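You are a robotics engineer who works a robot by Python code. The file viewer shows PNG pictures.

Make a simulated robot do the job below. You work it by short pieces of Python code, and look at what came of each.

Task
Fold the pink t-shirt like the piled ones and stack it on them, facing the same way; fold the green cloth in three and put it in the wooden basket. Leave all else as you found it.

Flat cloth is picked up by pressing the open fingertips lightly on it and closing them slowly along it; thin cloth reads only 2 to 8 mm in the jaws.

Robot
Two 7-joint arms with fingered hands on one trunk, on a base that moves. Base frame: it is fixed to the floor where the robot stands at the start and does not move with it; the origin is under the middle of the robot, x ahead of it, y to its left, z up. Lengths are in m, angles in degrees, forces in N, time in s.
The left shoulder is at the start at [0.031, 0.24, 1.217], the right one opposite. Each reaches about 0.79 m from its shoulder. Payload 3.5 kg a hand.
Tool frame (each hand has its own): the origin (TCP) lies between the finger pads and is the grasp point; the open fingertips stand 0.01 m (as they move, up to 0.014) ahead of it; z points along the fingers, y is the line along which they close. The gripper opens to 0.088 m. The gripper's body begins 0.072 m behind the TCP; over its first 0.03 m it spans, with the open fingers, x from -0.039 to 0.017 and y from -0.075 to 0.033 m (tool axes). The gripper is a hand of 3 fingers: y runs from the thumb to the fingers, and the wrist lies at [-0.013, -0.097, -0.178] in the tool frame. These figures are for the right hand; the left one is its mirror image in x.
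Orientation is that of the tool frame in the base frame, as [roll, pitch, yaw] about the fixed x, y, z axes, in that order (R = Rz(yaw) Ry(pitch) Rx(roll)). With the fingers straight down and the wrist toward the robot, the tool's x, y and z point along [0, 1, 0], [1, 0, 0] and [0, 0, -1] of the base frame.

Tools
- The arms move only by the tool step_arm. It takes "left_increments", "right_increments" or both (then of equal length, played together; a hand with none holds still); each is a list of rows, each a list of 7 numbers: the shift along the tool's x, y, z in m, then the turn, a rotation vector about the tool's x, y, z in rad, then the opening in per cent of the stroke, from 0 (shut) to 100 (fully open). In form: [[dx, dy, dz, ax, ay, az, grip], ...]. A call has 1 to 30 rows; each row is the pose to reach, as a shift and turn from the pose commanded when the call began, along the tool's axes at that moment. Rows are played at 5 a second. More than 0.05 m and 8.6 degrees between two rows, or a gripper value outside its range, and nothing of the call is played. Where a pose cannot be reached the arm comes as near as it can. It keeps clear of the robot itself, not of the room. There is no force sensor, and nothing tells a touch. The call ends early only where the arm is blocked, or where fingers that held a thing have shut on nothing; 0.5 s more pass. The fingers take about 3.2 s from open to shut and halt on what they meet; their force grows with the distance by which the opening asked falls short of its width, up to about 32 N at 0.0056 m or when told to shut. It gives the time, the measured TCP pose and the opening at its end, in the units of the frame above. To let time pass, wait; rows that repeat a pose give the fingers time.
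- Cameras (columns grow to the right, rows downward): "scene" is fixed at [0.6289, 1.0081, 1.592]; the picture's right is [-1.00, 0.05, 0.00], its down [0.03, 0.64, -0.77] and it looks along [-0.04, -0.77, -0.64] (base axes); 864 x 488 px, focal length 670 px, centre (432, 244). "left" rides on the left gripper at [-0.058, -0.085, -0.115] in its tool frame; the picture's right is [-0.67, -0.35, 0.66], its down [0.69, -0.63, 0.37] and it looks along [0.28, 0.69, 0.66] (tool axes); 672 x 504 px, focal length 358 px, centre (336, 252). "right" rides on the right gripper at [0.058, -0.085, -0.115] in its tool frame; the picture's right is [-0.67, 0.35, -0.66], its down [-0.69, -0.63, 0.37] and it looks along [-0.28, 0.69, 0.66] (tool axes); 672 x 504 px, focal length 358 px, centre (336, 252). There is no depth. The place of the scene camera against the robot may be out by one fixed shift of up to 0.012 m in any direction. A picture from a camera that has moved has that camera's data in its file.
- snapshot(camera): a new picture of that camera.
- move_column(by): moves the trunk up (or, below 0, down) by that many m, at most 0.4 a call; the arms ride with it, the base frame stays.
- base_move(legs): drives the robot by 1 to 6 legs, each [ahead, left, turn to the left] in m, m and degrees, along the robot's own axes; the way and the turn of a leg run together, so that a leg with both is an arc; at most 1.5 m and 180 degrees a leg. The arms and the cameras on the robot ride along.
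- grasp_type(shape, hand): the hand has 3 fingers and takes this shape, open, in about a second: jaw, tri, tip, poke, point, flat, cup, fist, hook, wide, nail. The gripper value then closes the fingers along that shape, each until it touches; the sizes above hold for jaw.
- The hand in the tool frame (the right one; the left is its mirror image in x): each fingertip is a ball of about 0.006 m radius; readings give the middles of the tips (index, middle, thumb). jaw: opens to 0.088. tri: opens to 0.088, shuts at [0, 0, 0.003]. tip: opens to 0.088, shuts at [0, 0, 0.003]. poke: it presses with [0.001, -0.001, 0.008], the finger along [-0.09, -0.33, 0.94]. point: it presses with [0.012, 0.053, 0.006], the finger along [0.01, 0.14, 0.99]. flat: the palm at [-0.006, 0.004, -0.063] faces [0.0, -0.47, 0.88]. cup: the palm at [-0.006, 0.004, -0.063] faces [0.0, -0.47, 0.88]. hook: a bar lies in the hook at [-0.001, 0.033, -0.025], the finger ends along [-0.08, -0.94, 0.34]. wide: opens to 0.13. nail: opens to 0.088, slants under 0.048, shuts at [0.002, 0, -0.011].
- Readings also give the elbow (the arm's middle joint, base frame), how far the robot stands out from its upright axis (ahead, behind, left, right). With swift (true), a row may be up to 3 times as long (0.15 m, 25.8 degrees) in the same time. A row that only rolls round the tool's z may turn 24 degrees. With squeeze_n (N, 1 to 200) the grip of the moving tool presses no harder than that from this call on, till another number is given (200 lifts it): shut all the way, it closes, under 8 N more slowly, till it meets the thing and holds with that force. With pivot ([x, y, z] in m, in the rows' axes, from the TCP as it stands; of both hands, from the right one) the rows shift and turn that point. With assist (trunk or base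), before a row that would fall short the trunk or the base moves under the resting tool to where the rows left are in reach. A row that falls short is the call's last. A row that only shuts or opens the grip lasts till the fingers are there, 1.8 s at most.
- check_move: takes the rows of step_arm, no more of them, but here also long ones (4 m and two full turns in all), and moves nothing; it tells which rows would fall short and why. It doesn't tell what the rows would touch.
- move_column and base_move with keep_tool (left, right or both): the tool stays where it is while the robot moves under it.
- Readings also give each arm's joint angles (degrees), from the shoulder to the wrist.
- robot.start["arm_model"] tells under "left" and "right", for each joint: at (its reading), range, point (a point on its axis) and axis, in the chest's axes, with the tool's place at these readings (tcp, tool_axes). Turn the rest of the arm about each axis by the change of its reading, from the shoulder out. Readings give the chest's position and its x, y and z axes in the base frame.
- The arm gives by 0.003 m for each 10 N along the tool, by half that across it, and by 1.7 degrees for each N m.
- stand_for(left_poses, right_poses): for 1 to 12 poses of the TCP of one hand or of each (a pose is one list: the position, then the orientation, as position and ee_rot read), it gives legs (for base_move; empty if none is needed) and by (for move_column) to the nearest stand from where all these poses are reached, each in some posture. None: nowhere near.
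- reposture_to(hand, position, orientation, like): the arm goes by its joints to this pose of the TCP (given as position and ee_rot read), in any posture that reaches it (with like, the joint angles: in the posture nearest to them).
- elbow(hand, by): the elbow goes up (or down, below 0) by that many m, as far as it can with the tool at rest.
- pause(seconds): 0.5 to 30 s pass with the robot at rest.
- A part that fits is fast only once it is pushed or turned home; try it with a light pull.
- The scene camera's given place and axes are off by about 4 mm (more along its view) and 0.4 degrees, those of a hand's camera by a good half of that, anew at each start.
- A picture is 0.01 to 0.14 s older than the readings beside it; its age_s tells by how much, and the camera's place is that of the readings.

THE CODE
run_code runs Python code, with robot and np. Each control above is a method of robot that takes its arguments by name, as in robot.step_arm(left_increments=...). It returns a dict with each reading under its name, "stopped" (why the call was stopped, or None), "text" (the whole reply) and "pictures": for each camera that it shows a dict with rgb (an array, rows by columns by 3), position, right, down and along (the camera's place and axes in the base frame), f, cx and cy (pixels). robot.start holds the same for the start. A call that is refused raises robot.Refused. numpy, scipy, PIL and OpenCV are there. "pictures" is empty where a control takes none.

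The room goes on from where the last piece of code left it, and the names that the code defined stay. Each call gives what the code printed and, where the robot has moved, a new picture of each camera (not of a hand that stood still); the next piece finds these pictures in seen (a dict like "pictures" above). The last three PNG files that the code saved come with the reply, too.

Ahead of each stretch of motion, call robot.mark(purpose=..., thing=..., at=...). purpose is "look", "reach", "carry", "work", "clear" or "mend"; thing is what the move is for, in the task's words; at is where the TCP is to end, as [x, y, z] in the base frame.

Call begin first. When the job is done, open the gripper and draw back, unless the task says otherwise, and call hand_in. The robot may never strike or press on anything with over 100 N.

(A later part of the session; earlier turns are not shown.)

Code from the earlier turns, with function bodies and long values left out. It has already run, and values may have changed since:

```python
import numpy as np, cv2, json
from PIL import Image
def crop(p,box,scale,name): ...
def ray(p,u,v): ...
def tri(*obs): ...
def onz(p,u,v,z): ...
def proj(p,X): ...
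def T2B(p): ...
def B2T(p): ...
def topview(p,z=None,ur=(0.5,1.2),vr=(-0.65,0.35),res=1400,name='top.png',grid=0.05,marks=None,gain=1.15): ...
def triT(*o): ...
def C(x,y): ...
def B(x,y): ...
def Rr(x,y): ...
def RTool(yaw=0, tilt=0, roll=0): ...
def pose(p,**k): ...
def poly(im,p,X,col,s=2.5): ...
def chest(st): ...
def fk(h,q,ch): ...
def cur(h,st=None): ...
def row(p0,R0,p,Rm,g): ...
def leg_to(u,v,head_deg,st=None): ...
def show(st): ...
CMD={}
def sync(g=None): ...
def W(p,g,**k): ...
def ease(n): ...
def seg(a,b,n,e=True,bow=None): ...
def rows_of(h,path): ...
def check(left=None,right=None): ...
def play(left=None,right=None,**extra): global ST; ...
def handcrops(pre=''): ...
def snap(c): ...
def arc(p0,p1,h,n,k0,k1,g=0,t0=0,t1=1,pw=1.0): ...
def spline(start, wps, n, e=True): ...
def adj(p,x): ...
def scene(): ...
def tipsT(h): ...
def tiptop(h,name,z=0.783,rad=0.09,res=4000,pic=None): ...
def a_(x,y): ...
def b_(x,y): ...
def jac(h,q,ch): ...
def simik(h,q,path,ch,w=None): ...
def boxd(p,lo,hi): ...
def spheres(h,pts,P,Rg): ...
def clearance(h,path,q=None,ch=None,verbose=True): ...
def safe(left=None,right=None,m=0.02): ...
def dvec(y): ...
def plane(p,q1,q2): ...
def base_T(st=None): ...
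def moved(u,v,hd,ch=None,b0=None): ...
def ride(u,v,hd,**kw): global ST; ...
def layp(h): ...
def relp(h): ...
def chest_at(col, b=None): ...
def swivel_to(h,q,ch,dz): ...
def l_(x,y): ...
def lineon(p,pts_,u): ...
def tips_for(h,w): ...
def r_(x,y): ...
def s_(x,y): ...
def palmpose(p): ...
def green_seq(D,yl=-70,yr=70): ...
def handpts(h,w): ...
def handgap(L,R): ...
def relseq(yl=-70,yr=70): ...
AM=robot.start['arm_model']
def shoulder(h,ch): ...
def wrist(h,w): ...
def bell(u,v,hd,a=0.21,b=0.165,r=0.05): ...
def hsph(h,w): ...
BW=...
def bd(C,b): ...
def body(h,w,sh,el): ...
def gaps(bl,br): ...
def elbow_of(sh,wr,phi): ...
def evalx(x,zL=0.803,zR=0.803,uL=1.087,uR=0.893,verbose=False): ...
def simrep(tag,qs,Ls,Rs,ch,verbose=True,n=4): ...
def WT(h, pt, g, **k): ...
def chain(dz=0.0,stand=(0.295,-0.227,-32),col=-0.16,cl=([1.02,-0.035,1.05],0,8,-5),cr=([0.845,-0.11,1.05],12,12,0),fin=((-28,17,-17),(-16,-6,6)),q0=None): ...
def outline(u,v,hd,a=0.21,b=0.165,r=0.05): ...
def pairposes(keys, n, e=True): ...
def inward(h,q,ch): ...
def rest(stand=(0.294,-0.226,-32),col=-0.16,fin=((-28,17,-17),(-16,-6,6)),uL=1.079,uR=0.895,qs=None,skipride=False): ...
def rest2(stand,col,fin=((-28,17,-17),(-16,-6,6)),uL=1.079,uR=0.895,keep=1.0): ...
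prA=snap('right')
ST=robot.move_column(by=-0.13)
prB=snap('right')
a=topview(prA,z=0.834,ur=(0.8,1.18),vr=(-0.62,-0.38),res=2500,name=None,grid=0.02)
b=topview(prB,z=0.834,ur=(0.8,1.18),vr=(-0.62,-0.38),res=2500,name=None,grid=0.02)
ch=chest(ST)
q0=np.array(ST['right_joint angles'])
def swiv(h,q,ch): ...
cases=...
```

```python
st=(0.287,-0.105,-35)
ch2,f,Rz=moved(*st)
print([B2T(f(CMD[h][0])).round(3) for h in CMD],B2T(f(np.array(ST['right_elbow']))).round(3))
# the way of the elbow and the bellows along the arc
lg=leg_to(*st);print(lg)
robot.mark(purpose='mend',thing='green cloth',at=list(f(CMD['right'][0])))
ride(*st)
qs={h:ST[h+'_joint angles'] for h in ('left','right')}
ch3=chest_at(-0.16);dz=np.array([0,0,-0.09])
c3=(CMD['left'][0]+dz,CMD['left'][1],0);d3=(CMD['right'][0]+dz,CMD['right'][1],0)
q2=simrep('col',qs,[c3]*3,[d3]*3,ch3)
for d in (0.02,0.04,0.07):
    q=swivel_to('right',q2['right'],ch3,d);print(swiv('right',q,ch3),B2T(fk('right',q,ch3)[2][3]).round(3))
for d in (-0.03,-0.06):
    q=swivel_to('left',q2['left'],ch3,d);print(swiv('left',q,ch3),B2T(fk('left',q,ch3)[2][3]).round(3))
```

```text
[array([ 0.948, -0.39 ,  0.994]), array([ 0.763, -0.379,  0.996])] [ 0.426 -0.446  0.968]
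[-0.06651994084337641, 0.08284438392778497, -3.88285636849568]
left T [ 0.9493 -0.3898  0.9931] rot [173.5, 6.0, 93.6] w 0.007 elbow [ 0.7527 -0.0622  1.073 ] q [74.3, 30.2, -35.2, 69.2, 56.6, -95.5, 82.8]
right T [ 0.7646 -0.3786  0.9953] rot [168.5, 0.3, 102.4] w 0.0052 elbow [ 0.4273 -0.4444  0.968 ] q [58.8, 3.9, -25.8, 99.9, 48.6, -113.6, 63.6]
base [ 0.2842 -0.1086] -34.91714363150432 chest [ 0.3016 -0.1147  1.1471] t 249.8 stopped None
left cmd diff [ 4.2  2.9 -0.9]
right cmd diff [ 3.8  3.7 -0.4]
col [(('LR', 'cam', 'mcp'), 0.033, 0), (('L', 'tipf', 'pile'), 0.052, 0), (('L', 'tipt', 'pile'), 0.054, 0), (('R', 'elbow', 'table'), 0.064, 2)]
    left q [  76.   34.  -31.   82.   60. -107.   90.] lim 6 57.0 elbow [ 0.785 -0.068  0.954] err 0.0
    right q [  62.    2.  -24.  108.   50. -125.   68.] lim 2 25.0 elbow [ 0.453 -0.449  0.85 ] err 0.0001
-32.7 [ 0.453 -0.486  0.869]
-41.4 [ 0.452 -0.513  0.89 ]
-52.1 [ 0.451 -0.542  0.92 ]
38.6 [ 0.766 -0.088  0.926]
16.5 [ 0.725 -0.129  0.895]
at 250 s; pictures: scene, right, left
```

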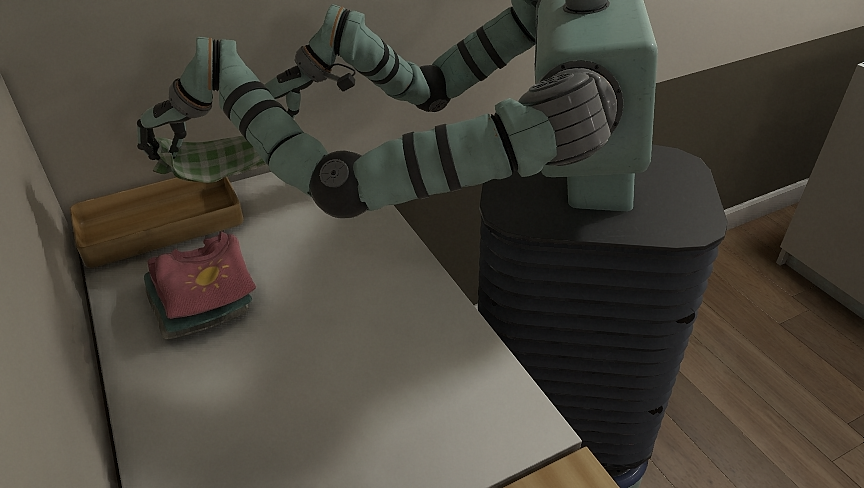

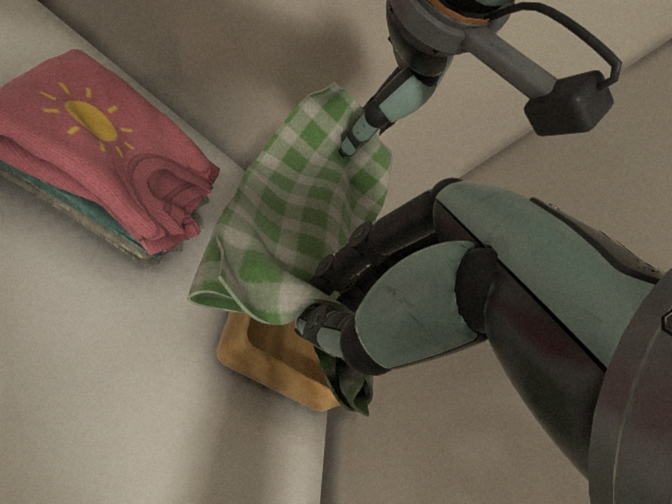

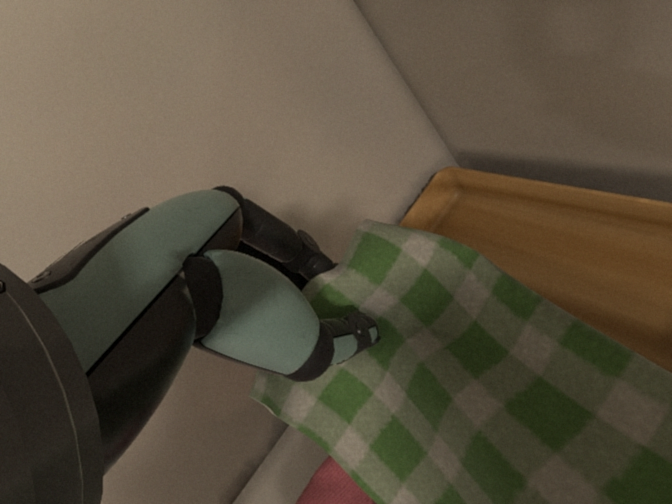

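```python
sync()
def drift(h,q,ca,cb,P0,Rg,dz,gain,steps=20,b=None):
    rg=np.array(AM[h]['range']);mid=rg.mean(1);w=(rg[:,1]-rg[:,0])/100
    q=np.array(q,float)
    for t in np.arange(1,steps+1)/steps:
        ch=chest_at(ca+(cb-ca)*t,b);P=P0+np.array([0,0,dz*t])
        q=simik(h,q,[(P,Rg,0)],ch)[-1][0]
        n=np.linalg.svd(jac(h,q,ch)[2])[2][-1]
        q=q-n*(n@((q-mid)/w**2))*gain/steps
        q=simik(h,q,[(P,Rg,0)],ch)[-1][0]
    return q,ch
for h,qa,qb,ca,cb in cases:
    P,Rm,_=fk(h,qa,chest_at(ca));P2=fk(h,qb,chest_at(cb))[0]
    print(h,'seen',swiv(h,qb,chest_at(cb)),[swiv(h,*drift(h,qa,ca,cb,P,Rm,P2[2]-P[2],g)) for g in (2,3,5,8)])
for g in (4,8,16,40):
    out=[]
    for h in ('left','right'):
        q,c_=drift(h,ST[h+'_joint angles'],-0.07,-0.16,CMD[h][0],CMD[h][1],-0.09,g);out+=[swiv(h,q,c_),B2T(fk(h,q,c_)[2][3]).round(3)]
    print(g,out)
```

```text
left seen 61.2 [np.float64(60.0), np.float64(60.8), np.float64(62.2), np.float64(63.4)]
right seen -31.9 [np.float64(-30.9), np.float64(-34.2), np.float64(-39.7), np.float64(-45.5)]
left seen 53.8 [np.float64(59.5), np.float64(57.5), np.float64(54.3), np.float64(50.5)]
right seen -26.4 [np.float64(-21.1), np.float64(-25.8), np.float64(-34.5), np.float64(-44.8)]
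4 [np.float64(48.8), array([ 0.782, -0.069,  0.947]), np.float64(-37.4), array([ 0.455, -0.498,  0.881])]
8 [np.float64(46.8), array([ 0.779, -0.072,  0.942]), np.float64(-48.9), array([ 0.455, -0.531,  0.911])]
16 [np.float64(44.8), array([ 0.776, -0.075,  0.938]), np.float64(-59.4), array([ 0.454, -0.555,  0.944])]
40 [np.float64(44.0), array([ 0.775, -0.076,  0.936]), np.float64(-63.2), array([ 0.454, -0.562,  0.957])]
at 250 s; pictures: none, as the robot has not moved
```

```python
robot.mark(purpose='carry',thing='green cloth',at=list(T2B([0.895,-0.495,0.808])))
ST=robot.elbow(hand='right',by=-0.021);show(ST)
for g in (5,8,12):
    q,c_=drift('right',ST['right_joint angles'],-0.07,-0.16,CMD['right'][0],CMD['right'][1],-0.09,g);print(g,swiv('right',q,c_),B2T(fk('right',q,c_)[2][3]).round(3))
if B2T(fk('right',q,c_)[2][3])[1]>-0.535:
    ST=robot.move_column(by=-0.088);show(ST)
    for h in CMD: print(h,(B2T(ST[h+'_position'])-B2T(CMD[h][0])).round(4))
    sync()
```

```text
left T [ 0.9491 -0.3896  0.9937] rot [173.5, 6.0, 93.6] w 0.007 elbow [ 0.7527 -0.0622  1.073 ] q [74.3, 30.2, -35.2, 69.3, 56.6, -95.6, 82.9]
right T [ 0.7643 -0.3781  0.9954] rot [168.5, 0.2, 102.6] w 0.0052 elbow [ 0.4298 -0.3951  0.95  ] q [54.8, -6.4, -17.2, 99.7, 39.8, -115.5, 53.0]
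base [ 0.2842 -0.1088] -34.91714363150432 chest [ 0.3017 -0.1143  1.147 ] t 250.8 stopped None
5 -28.3 [ 0.455 -0.469  0.862]
8 -39.7 [ 0.455 -0.505  0.886]
12 -50.7 [ 0.455 -0.535  0.916]
at 251 s; pictures: scene
```

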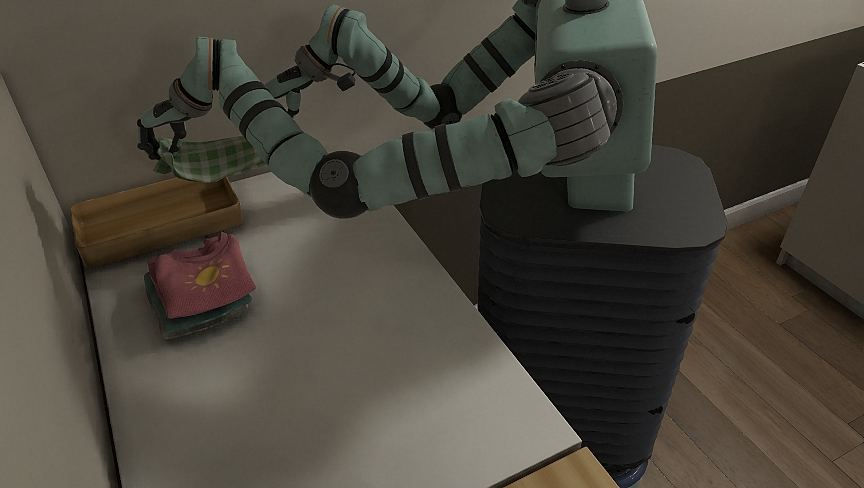

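```python
ST=robot.move_column(by=-0.086);show(ST)
for h in CMD: print(h,(B2T(ST[h+'_position'])-B2T(CMD[h][0])).round(4))
sync();print(swiv('right',ST['right_joint angles'],chest(ST)))
crop(scene(),(50,80,400,350),3.5,'a.png')
```

```text
left T [ 0.9476 -0.3893  0.9102] rot [173.4, 6.2, 93.5] w 0.007 elbow [ 0.7396 -0.1112  0.908 ] q [70.6, 17.3, -8.2, 82.6, 43.4, -114.9, 75.7]
right T [ 0.7632 -0.3781  0.9118] rot [168.3, 0.4, 102.4] w 0.0052 elbow [ 0.454  -0.4948  0.884 ] q [68.3, 12.2, -32.1, 108.8, 58.8, -122.0, 78.9]
base [ 0.2843 -0.1089] -34.91714363150432 chest [ 0.3308 -0.1358  1.0538] t 252.4 stopped None
left [-0.0017  0.0006 -0.0829]
right [-0.0015  0.0004 -0.0835]
-37.0
at 253 s; pictures: scene, right, left, a.png
```

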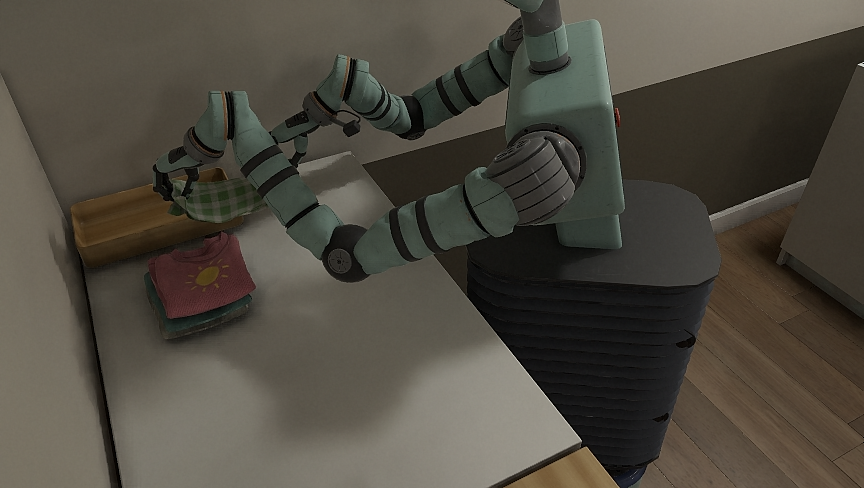

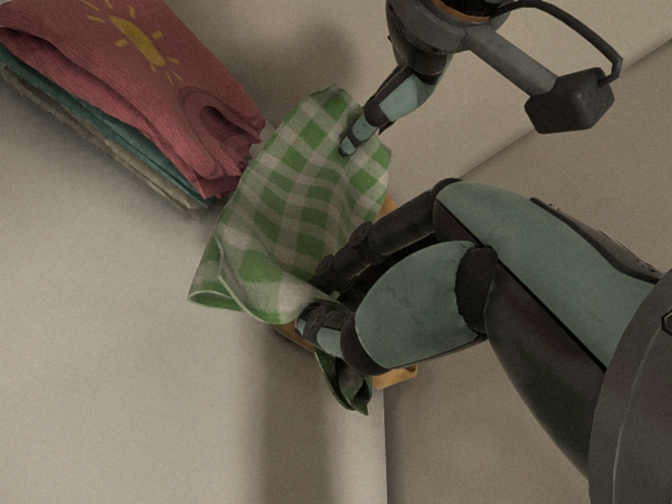

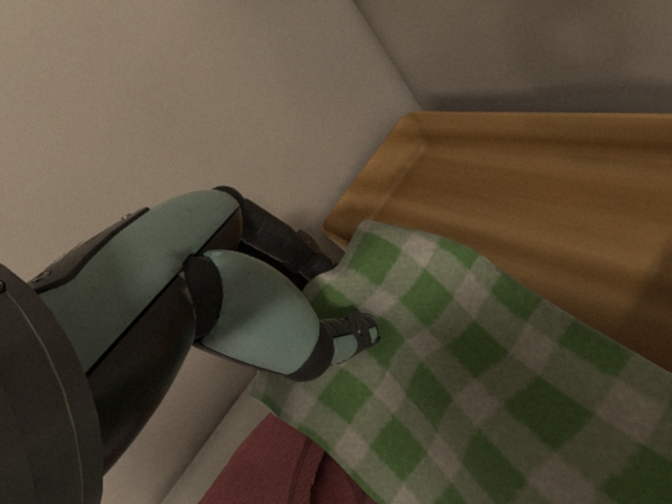

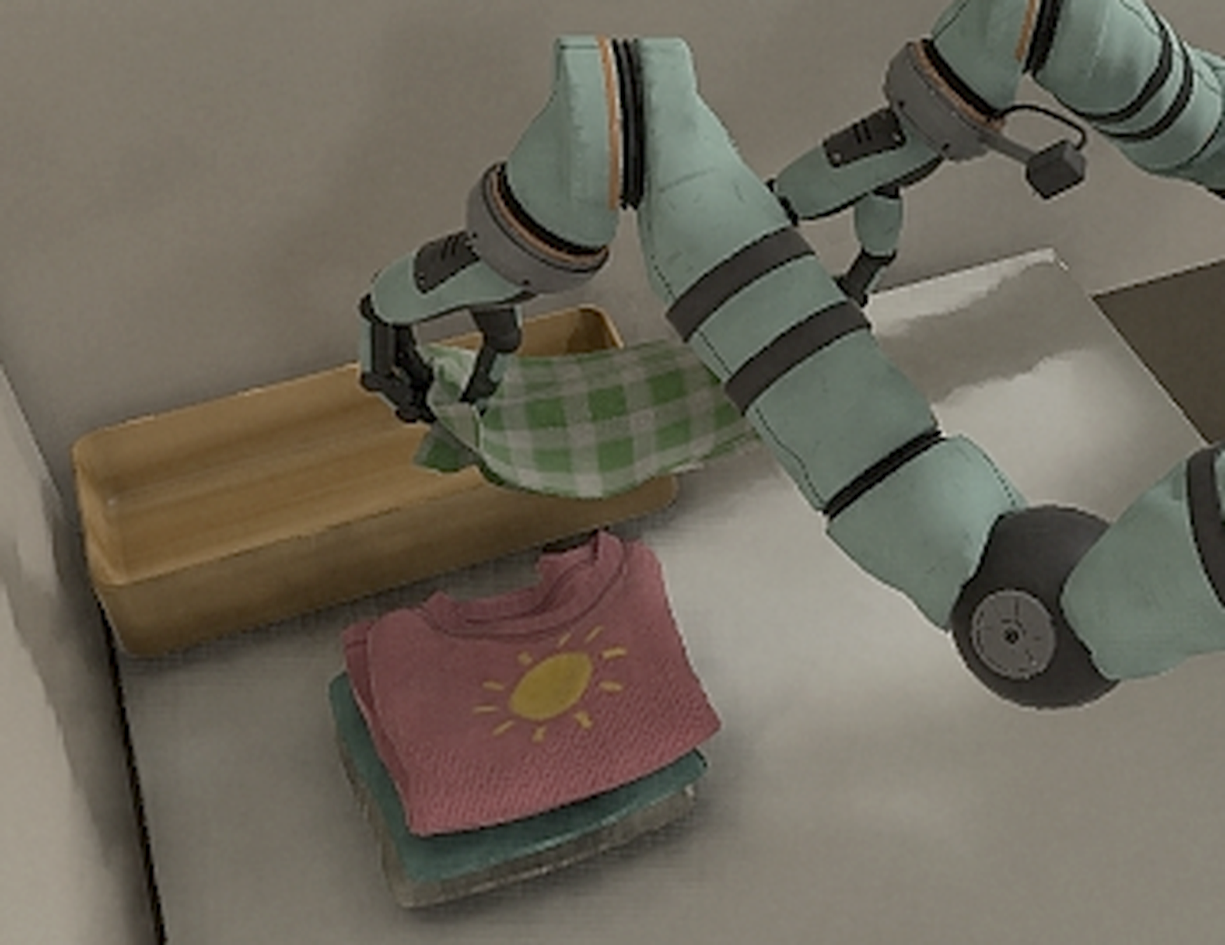

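```python
plC=snap('left')
a=topview(plC,z=0.834,ur=(0.9,1.18),vr=(-0.62,-0.38),res=2800,name=None,grid=0.02)
b=topview(plC,z=0.786,ur=(0.9,1.18),vr=(-0.62,-0.38),res=2800,name=None,grid=0.02)
Image.fromarray(np.hstack([a,b])).save('a.png')
crop(plC,(310,90,520,260),5,'b.png')
ch=chest(ST);print(B2T(ch[0]),B2T(chest_at(-0.157)[0]))
for dz in (-0.02,-0.03,-0.04,-0.045,-0.05,-0.055):
    q=swivel_to('right',ST['right_joint angles'],ch,dz);print(dz,q.round(),swiv('right',q,ch),B2T(fk('right',q,ch)[2][3]).round(3))
```

```text
[ 0.3308 -0.1358  1.0538] [ 0.3279 -0.1393  1.0542]
-0.02 [  65.    6.  -27.  109.   55. -125.   73.] -28.4 [ 0.457 -0.467  0.866]
-0.03 [  63.    2.  -24.  108.   51. -126.   69.] -21.9 [ 0.458 -0.444  0.855]
-0.04 [  61.   -4.  -20.  108.   45. -127.   62.] -14.0 [ 0.458 -0.415  0.846]
-0.045 [  59.  -10.  -16.  108.   40. -126.   56.] -6.5 [ 0.458 -0.387  0.841]
-0.05 [  57.  -15.  -12.  108.   34. -125.   50.] 0.1 [ 0.458 -0.361  0.839]
-0.055 [  57.  -15.  -12.  108.   34. -125.   50.] 0.1 [ 0.458 -0.361  0.839]
at 253 s; pictures: a.png, b.png
```

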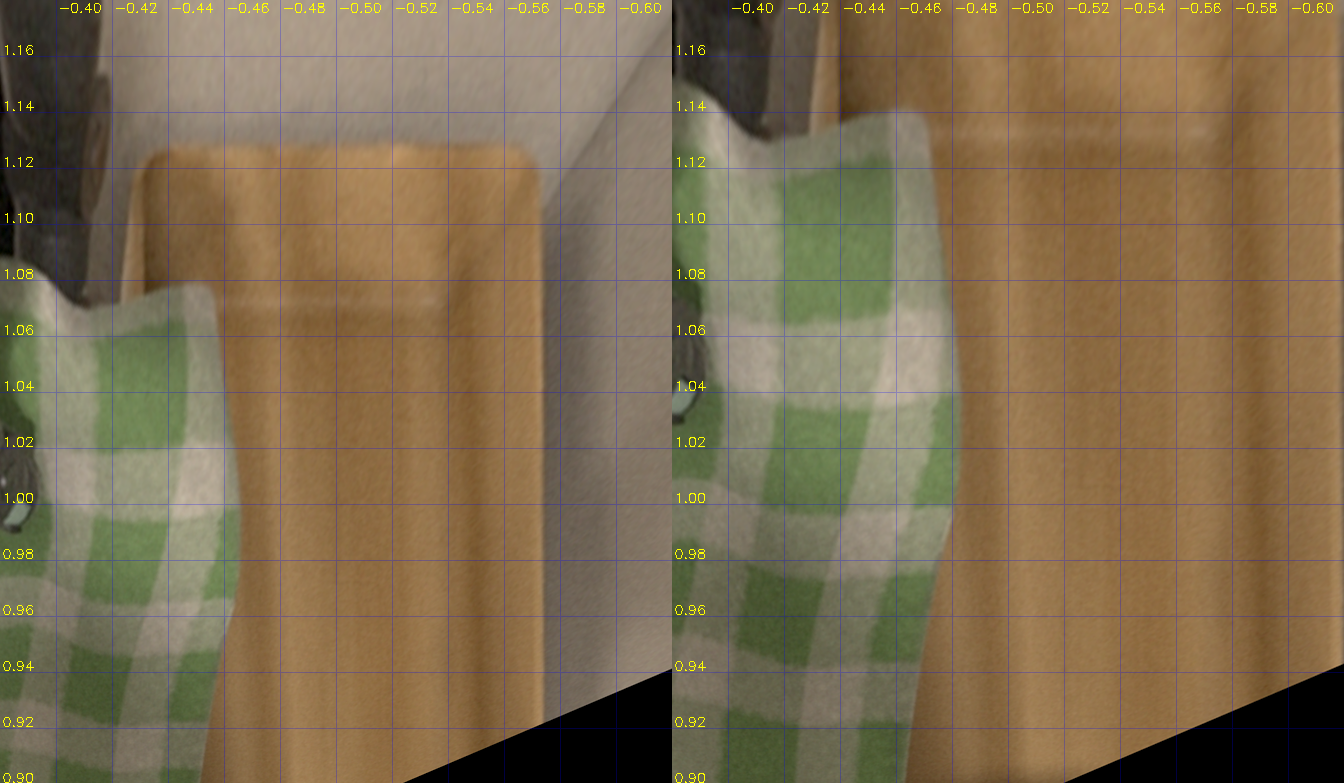

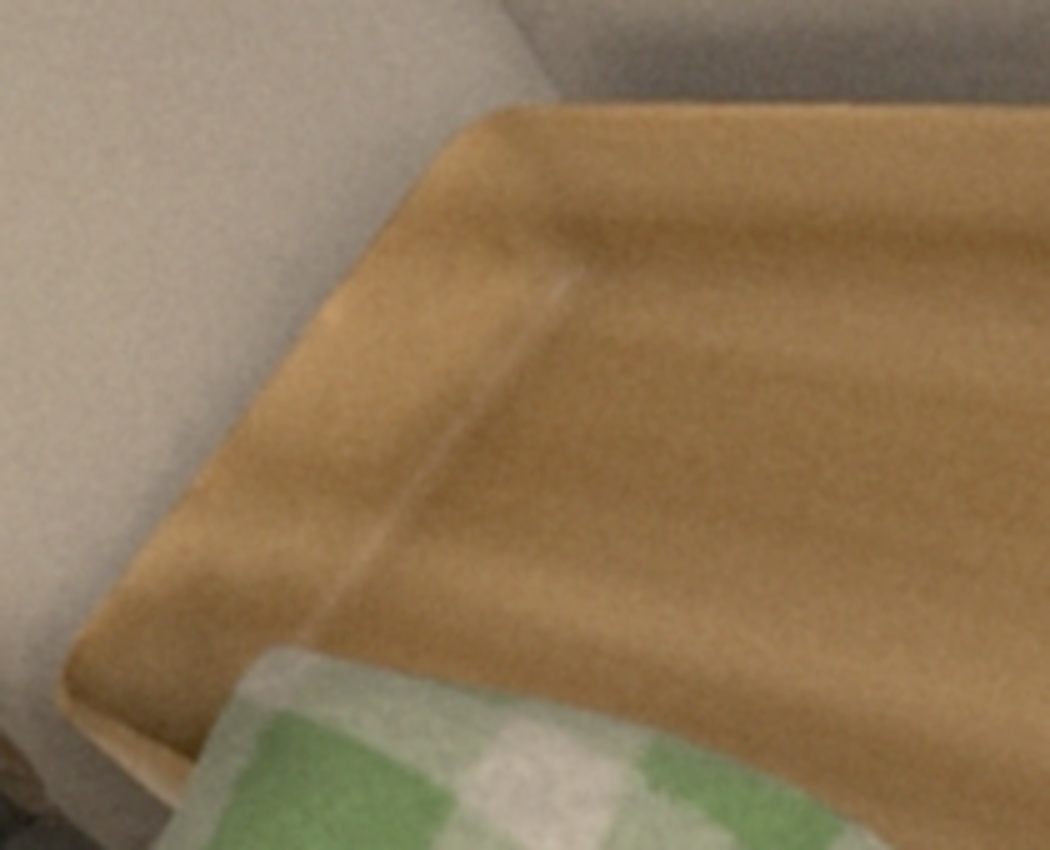

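```python
BW.update({'bL':([0.843,-0.432,0.78],[1.129,-0.427,0.835]),'bR':([0.843,-0.575,0.78],[1.129,-0.570,0.835]),'bN':([0.842,-0.575,0.78],[0.848,-0.427,0.835]),'bF':([1.123,-0.575,0.78],[1.129,-0.427,0.835])})
def inv_to_now(w,stand):
    ch2,f,Rz=moved(*stand);b0=base_T()
    return (T2B([b0[0],b0[1],0])+Rz.T@(w[0]-T2B([stand[0],stand[1],0])),Rz.T@w[1],w[2])
def last(stand,dzr,dzl,kl=dict(yaw=-27,tilt=15,roll=-15),kr=dict(yaw=-14,tilt=-4,roll=5),zend=0.812,verbose=True):
    ch=chest(ST);qs={h:np.array(ST[h+'_joint angles']) for h in ('left','right')}
    if dzr: qs['right']=swivel_to('right',qs['right'],ch,dzr)
    if dzl: qs['left']=swivel_to('left',qs['left'],ch,dzl)
    a=W([1.06,-0.495,0.915],0,yaw=-22,tilt=11,roll=-12);b=W([0.876,-0.497,0.915],0,yaw=-11,tilt=8,roll=2)
    a0,b0=inv_to_now(a,stand),inv_to_now(b,stand)
    L=seg(CMD['left'],a0,8);R=seg(CMD['right'],b0,8)
    qs=simrep('reach',qs,L,R,ch,n=4)
    ch2=moved(*stand)[0]
    simrep('ride',qs,[a],[b],ch2,n=4,verbose=False)
    e=W([1.077,-0.497,zend],12,**kl);g=W([0.893,-0.499,zend],12,**kr)
    m1=W([1.076,-0.497,0.87],0,**{**kl,'tilt':13});m2=W([0.892,-0.499,0.87],0,**{**kr,'tilt':4})
    simrep('down',qs,spline(a,[m1,e],8),spline(b,[m2,g],8),ch2,n=10)
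    return L,R
for dzl in (0,0.03):
    print('==',dzl);last((0.297,-0.212,-32),-0.046,dzl)
```

```text
== 0
reach [(('LR', 'cam', 'mcp'), 0.024, 7), (('R', 'elbow', 'table'), 0.054, 1), (('L', 'tipf', 'pile'), 0.057, 0), (('L', 'tipt', 'pile'), 0.059, 0)]
    left q [ 82.  23. -12.  53.  41. -79.  55.] lim 2 41.0 elbow [ 0.767 -0.121  0.969] err 0.0
    right q [  74.   -5.   -9.   80.   39. -109.   49.] lim 2 12.0 elbow [ 0.499 -0.421  0.901] err 0.0
down [(('L', 'fmid', 'bF'), 0.012, 7), (('R', 'tmid', 'bN'), 0.017, 7), (('L', 'fkn', 'bF'), 0.018, 7), (('R', 'elbow', 'wallR'), 0.022, 2), (('LR', 'cam', 'mcp'), 0.023, 7), (('R', 'tkn', 'bN'), 0.023, 7), (('L', 'tipf', 'bF'), 0.024, 7), (('L', 'fkn', 'wallB'), 0.025, 7), (('L', 'tkn', 'bL'), 0.026, 7), (('R', 'tipt', 'bN'), 0.027, 7)]
    left q [ 75.  22. -14.  42.  41. -52.  37.] lim 4 40.0 elbow [ 0.77  -0.188  0.934] err 0.0002
    right q [ 75.  -5. -10.  59.  37. -96.  47.] lim 2 18.0 elbow [ 0.531 -0.512  0.907] err 0.0002
== 0.03
reach [(('LR', 'cam', 'mcp'), 0.024, 7), (('R', 'elbow', 'table'), 0.054, 1), (('L', 'tipf', 'pile'), 0.057, 0), (('L', 'tipt', 'pile'), 0.059, 0)]
    left q [ 83.  28. -24.  53.  50. -76.  60.] lim 4 51.0 elbow [ 0.779 -0.106  0.983] err 0.0
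    right q [  74.   -5.   -9.   80.   39. -109.   49.] lim 2 12.0 elbow [ 0.499 -0.421  0.901] err 0.0
down [(('L', 'fmid', 'bF'), 0.012, 7), (('R', 'tmid', 'bN'), 0.017, 7), (('L', 'fkn', 'bF'), 0.018, 7), (('R', 'elbow', 'wallR'), 0.022, 2), (('LR', 'cam', 'mcp'), 0.023, 7), (('R', 'tkn', 'bN'), 0.023, 7), (('L', 'tipf', 'bF'), 0.024, 7), (('L', 'fkn', 'wallB'), 0.025, 7), (('L', 'tkn', 'bL'), 0.026, 7), (('R', 'tipt', 'bN'), 0.027, 7)]
    left q [ 77.  26. -26.  43.  47. -49.  42.] lim 4 41.0 elbow [ 0.78  -0.178  0.944] err 0.0002
    right q [ 75.  -5. -10.  59.  37. -96.  47.] lim 2 18.0 elbow [ 0.531 -0.512  0.907] err 0.0002
at 253 s; pictures: none, as the robot has not moved
```

```python
FST=(0.297,-0.211,-32)
L,R=last(FST,0,0)
robot.mark(purpose='carry',thing='green cloth',at=list(T2B([0.893,-0.499,0.812])))
if safe(L,R):
    play(L,R);show(ST)
    ch=chest(ST)
    for dz in (-0.02,-0.025,-0.03,-0.035,-0.04):
        q=swivel_to('right',ST['right_joint angles'],ch,dz);print(dz,q.round(),swiv('right',q,ch),B2T(moved(*FST)[1](fk('right',q,ch)[2][3])).round(3))
```

```text
reach [(('LR', 'cam', 'mcp'), 0.024, 7), (('R', 'elbow', 'wallR'), 0.037, 3), (('L', 'tipf', 'pile'), 0.057, 0), (('L', 'tipt', 'pile'), 0.059, 0)]
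    left q [ 82.  23. -12.  53.  41. -79.  55.] lim 2 41.0 elbow [ 0.766 -0.122  0.969] err 0.0
    right q [  79.   12.  -29.   81.   56. -102.   64.] lim 2 35.0 elbow [ 0.49  -0.496  0.937] err 0.0
down [(('R', 'elbow', 'wallR'), -0.049, 0), (('R', 'forearm', 'wallR'), -0.023, 0), (('R', 'upper', 'wallR'), -0.007, 0), (('L', 'fmid', 'bF'), 0.012, 7), (('R', 'tmid', 'bN'), 0.017, 7), (('L', 'fkn', 'bF'), 0.018, 7), (('LR', 'cam', 'mcp'), 0.023, 7), (('R', 'tkn', 'bN'), 0.023, 7), (('L', 'tipf', 'bF'), 0.024, 7), (('L', 'fkn', 'wallB'), 0.025, 7)]
    left q [ 75.  22. -14.  42.  41. -52.  37.] lim 4 40.0 elbow [ 0.77  -0.188  0.935] err 0.0002
    right q [ 79.   7. -32.  59.  55. -91.  58.] lim 2 30.0 elbow [ 0.53  -0.562  0.931] err 0.0002
left clear: [(('elbow', 'table'), np.float64(0.071), 0), (('forearm', 'pile'), np.float64(0.11), 1), (('elbow', 'pile'), np.float64(0.11), 1)] end q [ 82.  23. -12.  53.  41. -79.  55.] elbow [ 0.7663 -0.1219  0.9695] ikerr 0.0
right clear: [(('elbow', 'wallR'), np.float64(0.037), 3), (('forearm', 'wallR'), np.float64(0.07), 7), (('upper', 'wallR'), np.float64(0.085), 3)] end q [  79.   12.  -29.   81.   56. -102.   64.] elbow [ 0.4897 -0.4958  0.9365] ikerr 0.0
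every row is in reach
left err mm [ 1.9 -0.6 -3. ] tips [[-0.0039, 0.0071, 0.0018], [0.0091, 0.0087, 0.0019], [-0.0018, -0.0071, 0.0013]]
right err mm [ 1.7 -0.7 -2.4] tips [[0.0068, 0.0094, 0.0037], [-0.0084, 0.0079, 0.0033], [0.0023, -0.0044, 0.0007]]
left T [ 1.0337 -0.4319  0.912 ] rot [168.7, 11.4, 87.2] w 0.007 elbow [ 0.7636 -0.1209  0.969 ] q [81.7, 22.3, -11.4, 53.3, 40.5, -79.5, 54.9]
right T [ 0.8497 -0.4247  0.9126] rot [172.0, -1.9, 100.4] w 0.0052 elbow [ 0.4875 -0.4934  0.936 ] q [79.2, 11.5, -29.1, 81.1, 55.8, -102.6, 64.3]
base [ 0.2842 -0.1088] -34.91714363150432 chest [ 0.3319 -0.1363  1.0537] t 255.2 stopped None
-0.02 [  76.    5.  -21.   81.   49. -106.   59.] -27.5 [ 0.525 -0.558  0.917]
-0.025 [  76.    3.  -18.   81.   47. -107.   57.] -23.7 [ 0.526 -0.548  0.912]
-0.03 [  75.   -0.  -14.   81.   44. -108.   54.] -18.8 [ 0.527 -0.534  0.907]
-0.035 [  74.   -4.  -10.   81.   40. -109.   50.] -12.8 [ 0.528 -0.517  0.902]
-0.04 [  73.  -12.   -0.   81.   31. -109.   42.] -0.2 [ 0.53  -0.481  0.898]
at 255 s; pictures: scene, right, left
```

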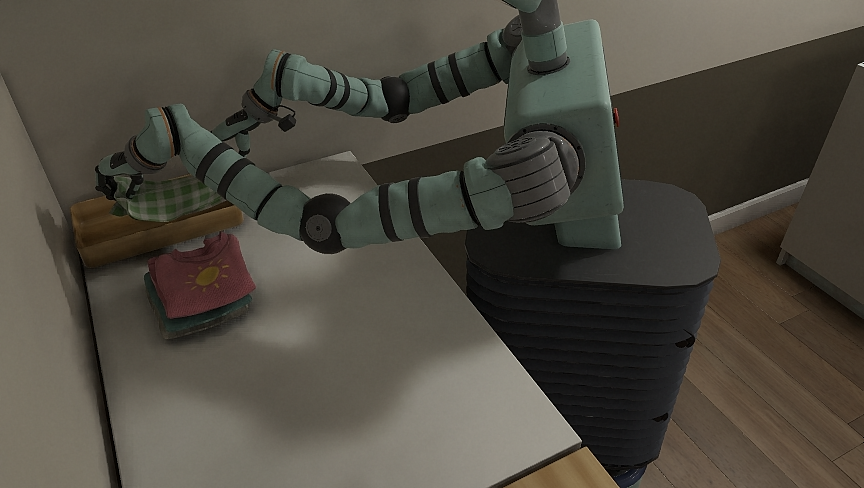

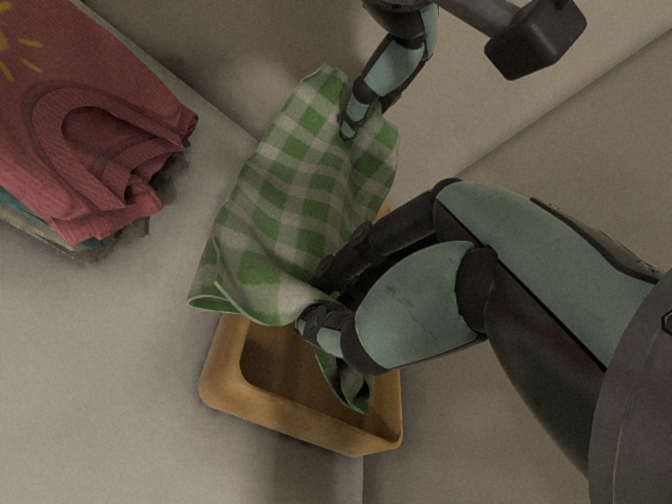

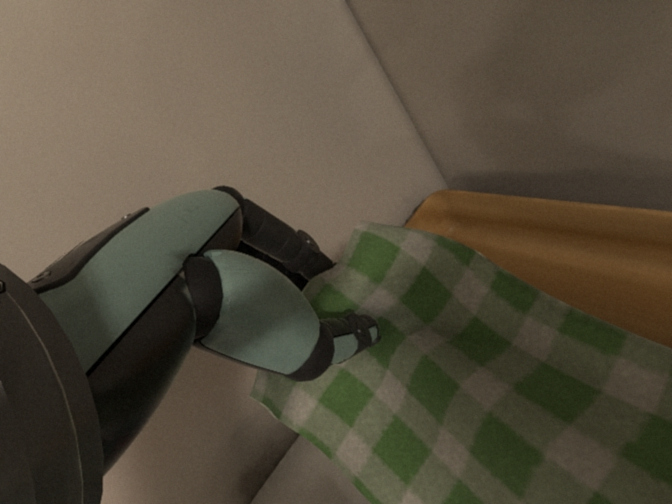

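```python
sync()
ST=robot.elbow(hand='right',by=-0.039);show(ST)
qs={h:ST[h+'_joint angles'] for h in ('left','right')}
ch2,f,Rz=moved(*FST)
c2=(f(CMD['left'][0]),Rz@CMD['left'][1],0);d2=(f(CMD['right'][0]),Rz@CMD['right'][1],0)
print(B2T(c2[0]),B2T(d2[0]))
simrep('ride',qs,[c2],[d2],ch2,n=6)
el=B2T(f(np.array(ST['right_elbow'])));print(el)
if el[1]>-0.508:
    ride(*FST);sync()
    a=topview(snap('left'),z=0.834,ur=(0.8,1.18),vr=(-0.62,-0.38),res=2500,name=None,grid=0.02,marks=tipsT('left'))
    b=topview(snap('right'),z=0.834,ur=(0.8,1.18),vr=(-0.62,-0.38),res=2500,name=None,grid=0.02,marks=tipsT('right'))
    Image.fromarray(np.hstack([a,b])).save('a.png')
    crop(scene(),(50,60,330,330),4,'b.png')
```

```text
left T [ 1.0334 -0.4309  0.9115] rot [168.8, 11.4, 87.3] w 0.007 elbow [ 0.7636 -0.1209  0.967 ] q [81.4, 22.4, -11.3, 53.7, 40.6, -79.7, 54.9]
right T [ 0.8495 -0.4248  0.912 ] rot [172.1, -2.1, 100.5] w 0.0052 elbow [ 0.4967 -0.4219  0.9021] q [73.8, -4.8, -9.0, 80.7, 39.4, -108.7, 49.5]
base [ 0.2842 -0.1088] -34.91714363150432 chest [ 0.3319 -0.1362  1.0535] t 256.3 stopped None
[ 1.062  -0.4955  0.912 ] [ 0.8778 -0.4977  0.9126]
ride [(('R', 'elbow', 'wallR'), 0.021, 0), (('LR', 'cam', 'mcp'), 0.023, 0), (('R', 'forearm', 'wallR'), 0.03, 0), (('R', 'upper', 'wallR'), 0.04, 0), (('L', 'fkn', 'wallB'), 0.041, 0), (('R', 'wrist', 'wallR'), 0.043, 0)]
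    left q [ 82.  22. -12.  52.  40. -79.  54.] lim 2 45.0 elbow [ 0.779 -0.201  0.968] err 0.0001
    right q [  74.   -5.   -9.   80.   39. -108.   49.] lim 2 18.0 elbow [ 0.528 -0.515  0.901] err 0.0
[ 0.5252 -0.5128  0.9021]
at 256 s; pictures: scene
```

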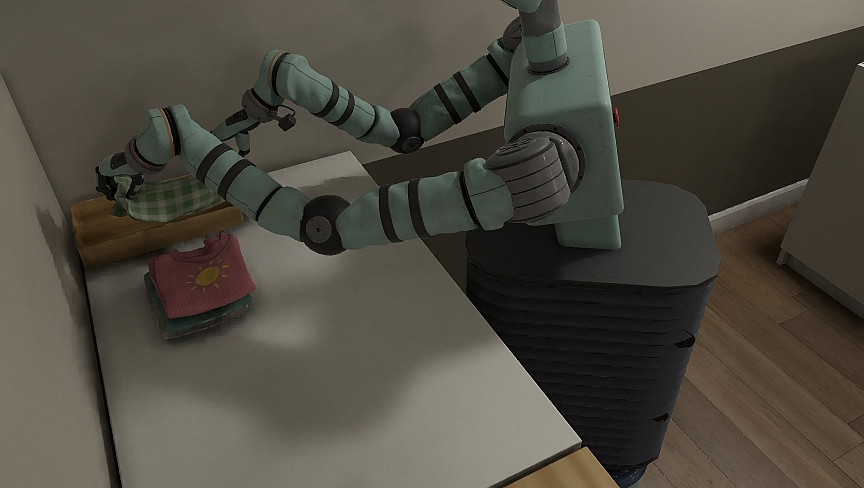

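```python
FST=(0.297,-0.206,-32)
ride(*FST);sync()
a=topview(snap('left'),z=0.834,ur=(0.8,1.18),vr=(-0.62,-0.38),res=2500,name=None,grid=0.02,marks=tipsT('left'))
b=topview(snap('right'),z=0.834,ur=(0.8,1.18),vr=(-0.62,-0.38),res=2500,name=None,grid=0.02,marks=tipsT('right'))
Image.fromarray(np.hstack([a,b])).save('a.png')
crop(scene(),(50,60,330,330),4,'b.png')
```

```text
left T [ 1.0618 -0.489   0.912 ] rot [168.7, 11.5, 90.1] w 0.007 elbow [ 0.7764 -0.1924  0.968 ] q [81.5, 22.4, -11.3, 53.7, 40.6, -79.7, 54.9]
right T [ 0.8776 -0.4921  0.9125] rot [172.1, -2.0, 103.4] w 0.0052 elbow [ 0.5248 -0.508   0.902 ] q [73.8, -4.7, -9.1, 80.8, 39.4, -108.8, 49.7]
base [ 0.3005 -0.2026] -31.917143631504317 chest [ 0.3461 -0.2305  1.0536] t 258.0 stopped None
left cmd diff [-4.2 -2.9  0. ]
right cmd diff [-4.2 -3.6 -0.1]
at 258 s; pictures: scene, right, left, a.png, b.png
```

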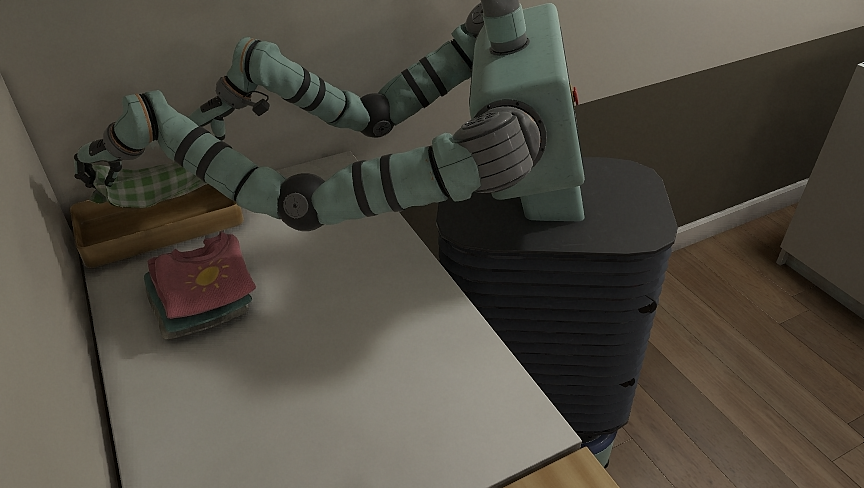

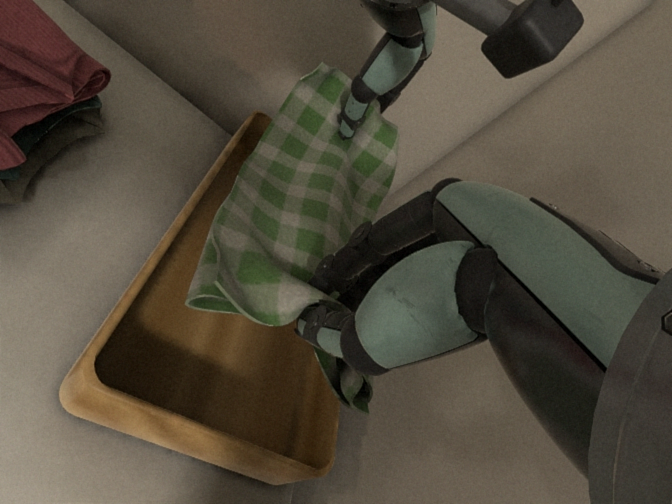

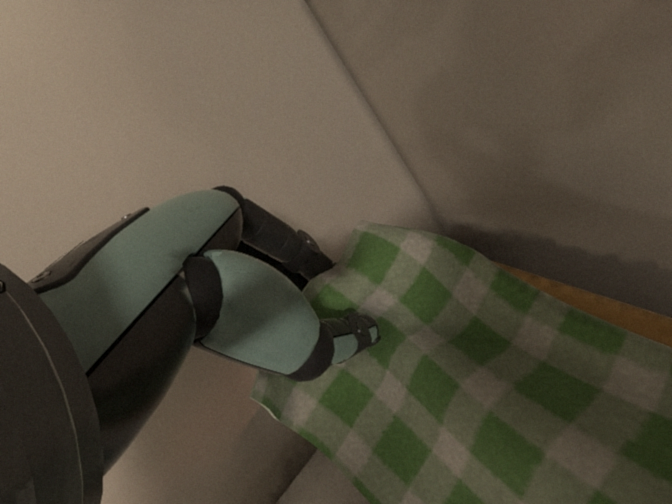

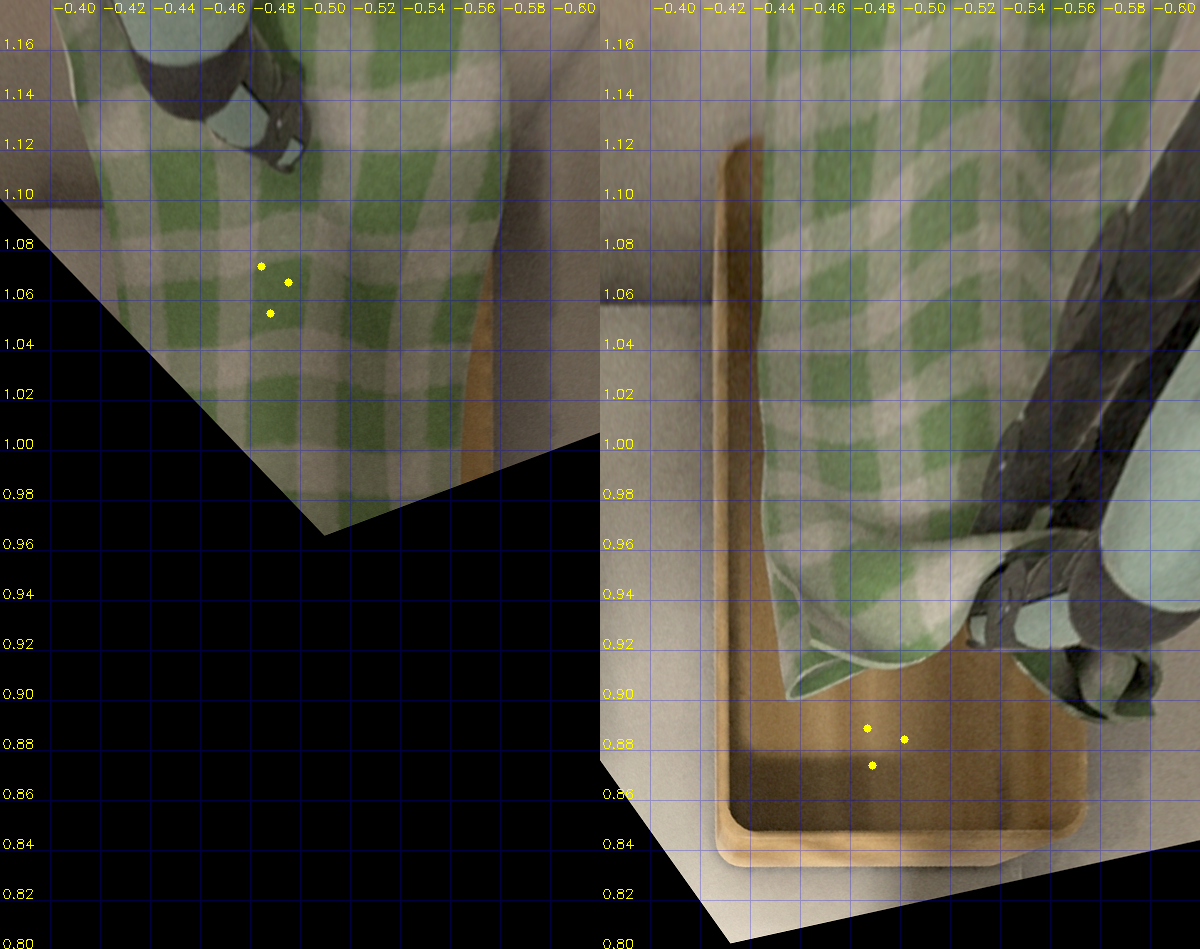

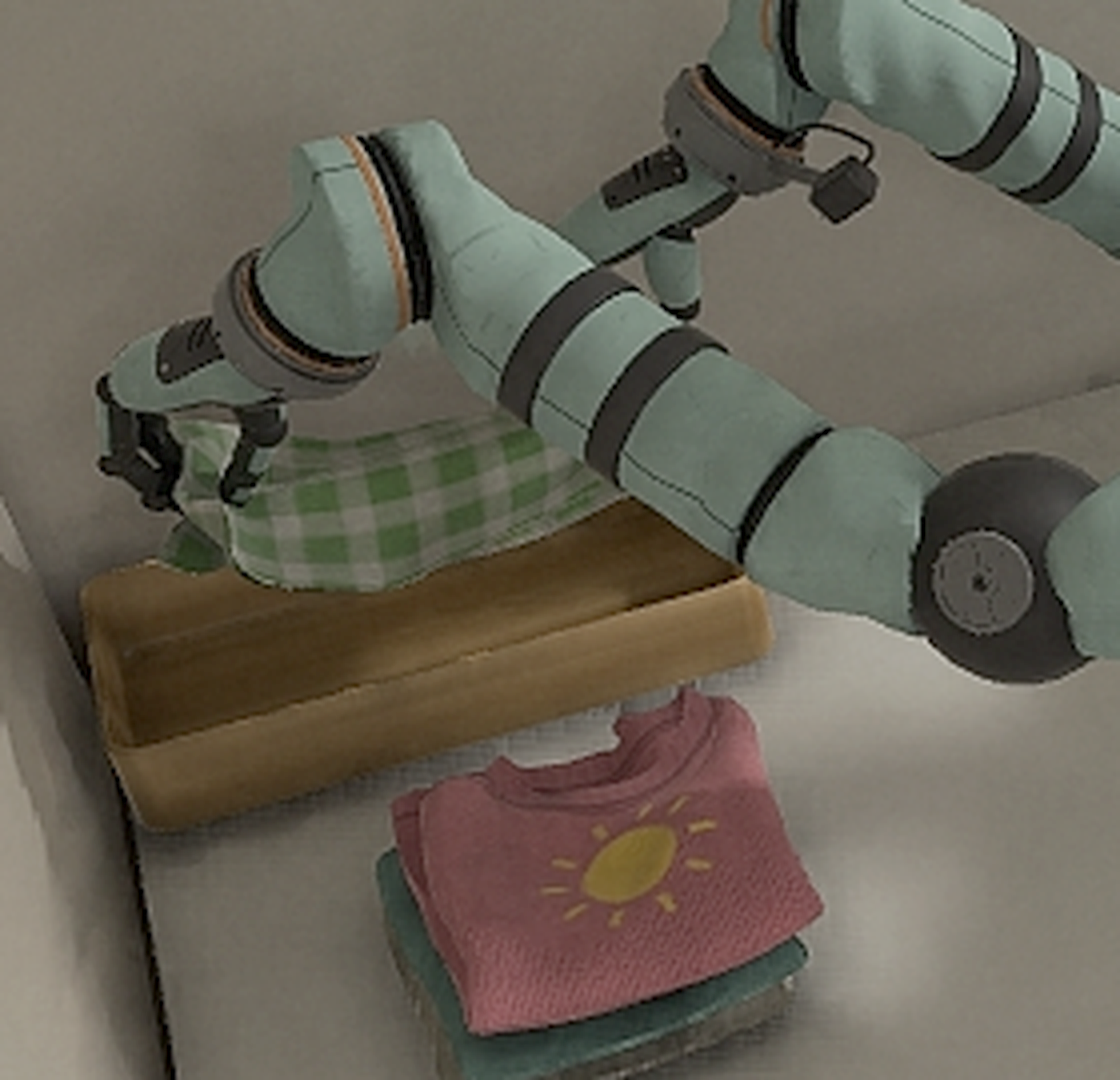

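```python
kl=dict(yaw=-25,tilt=13,roll=-13);kr=dict(yaw=-12,tilt=-3,roll=3)
e=W([1.078,-0.498,0.812],0,**kl);g=W([0.891,-0.501,0.812],0,**kr)
m1=W([1.076,-0.497,0.872],0,yaw=-24,tilt=12,roll=-12);m2=W([0.890,-0.500,0.872],0,yaw=-11,tilt=4,roll=2)
L=spline(CMD['left'],[m1,e],13);R=spline(CMD['right'],[m2,g],13)
qs={h:ST[h+'_joint angles'] for h in ('left','right')}
simrep('down',qs,L,R,chest(ST),n=12)
t=check(L,R)
robot.mark(purpose='carry',thing='green cloth',at=list(g[0]))
if 'every row' in t:
    play(L,R);show(ST)
    crop(scene(),(50,100,300,330),4.5,'b.png')
    crop(snap('right'),(60,20,460,504),2.2,'a.png')
```

```text
down [(('L', 'fmid', 'bF'), 0.015, 12), (('R', 'tmid', 'bN'), 0.017, 12), (('L', 'fkn', 'bF'), 0.018, 12), (('LR', 'cam', 'mcp'), 0.019, 12), (('R', 'elbow', 'wallR'), 0.021, 5), (('R', 'tkn', 'bN'), 0.022, 12), (('L', 'fkn', 'wallB'), 0.026, 11), (('L', 'tipf', 'bF'), 0.028, 12), (('R', 'forearm', 'wallR'), 0.028, 9), (('R', 'tipt', 'bN'), 0.029, 8), (('L', 'tkn', 'bL'), 0.031, 12), (('R', 'wrist', 'wallR'), 0.031, 12)]
    left q [ 79.  20. -16.  38.  37. -53.  41.] lim 4 36.0 elbow [ 0.77  -0.198  0.948] err 0.0002
    right q [ 74.  -4. -11.  61.  38. -96.  45.] lim 2 19.0 elbow [ 0.528 -0.513  0.903] err 0.0003
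every row is in reach
STOPPED t: 260.8
left_position: [1.1865, -0.0136, 0.8631]
left_ee_rot: [167.6, 11.7, 87.4]
left_gripper_width: 0.007
left_shape: jaw
left_fingertips: [[-0.0039, 0.0071, 0.0018], [0.0091, 0.0087, 0.0019], [-0.0018, -0.0071, 0.0013]]
left_joint angles: [81.3, 21.6, -13.6, 43.8, 39.1, -65.3, 46.4]
left_elbow: [0.786, 0.1359, 0.963]
right_position: [1.0159, -0.0878, 0.8638]
right_ee_rot: [176.9, -2.3, 103.3]
right_gripper_width: 0.0048
right_shape: jaw
right_fingertips: [[0.0068, 0.0094, 0.0037], [-0.0084, 0.0079, 0.0033], [0.0023, -0.0044, 0.0007]]
right_joint angles: [75.7, 1.7, -18.7, 71.1, 45.7, -100.2, 52.3]
right_elbow: [0.698, -0.275, 0.912]
left joints allow a turn about the tool's z of: [30.0, -30.0]
right joints allow a turn about the tool's z of: [50.0, -70.0]
trunk travel left (down, up): [-0.138, 0.317]
robot x, y, heading: [0.3587, -0.0596, -8.0]
stands out: [0.85, 0.26, 0.33, 0.31]
chest position: [0.4105, -0.0694, 1.0527]
chest axes: [[0.9548, -0.1323, -0.2663], [0.1371, 0.9906, -0.0007], [0.2639, -0.0358, 0.9639]]
stopped in row 8 (right hand): the arm was blocked; the commanded pose is now the measured one
left T [ 1.0765 -0.4991  0.8631] rot [167.6, 11.7, 87.4] w 0.007 elbow [ 0.7726 -0.1985  0.963 ] q [81.3, 21.6, -13.6, 43.8, 39.1, -65.3, 46.4]
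right T [ 0.8905 -0.4968  0.8638] rot [176.9, -2.3, 103.3] w 0.0048 elbow [ 0.5238 -0.5371  0.912 ] q [75.7, 1.7, -18.7, 71.1, 45.7, -100.2, 52.3]
base [ 0.3027 -0.2015] -32.217143631504314 chest [ 0.3459 -0.2317  1.0527] t 260.8 stopped stopped in row 8 (right hand): the arm was blocked; the commanded pose is now the measured one
at 261 s; pictures: scene, right, left, b.png, a.png
```

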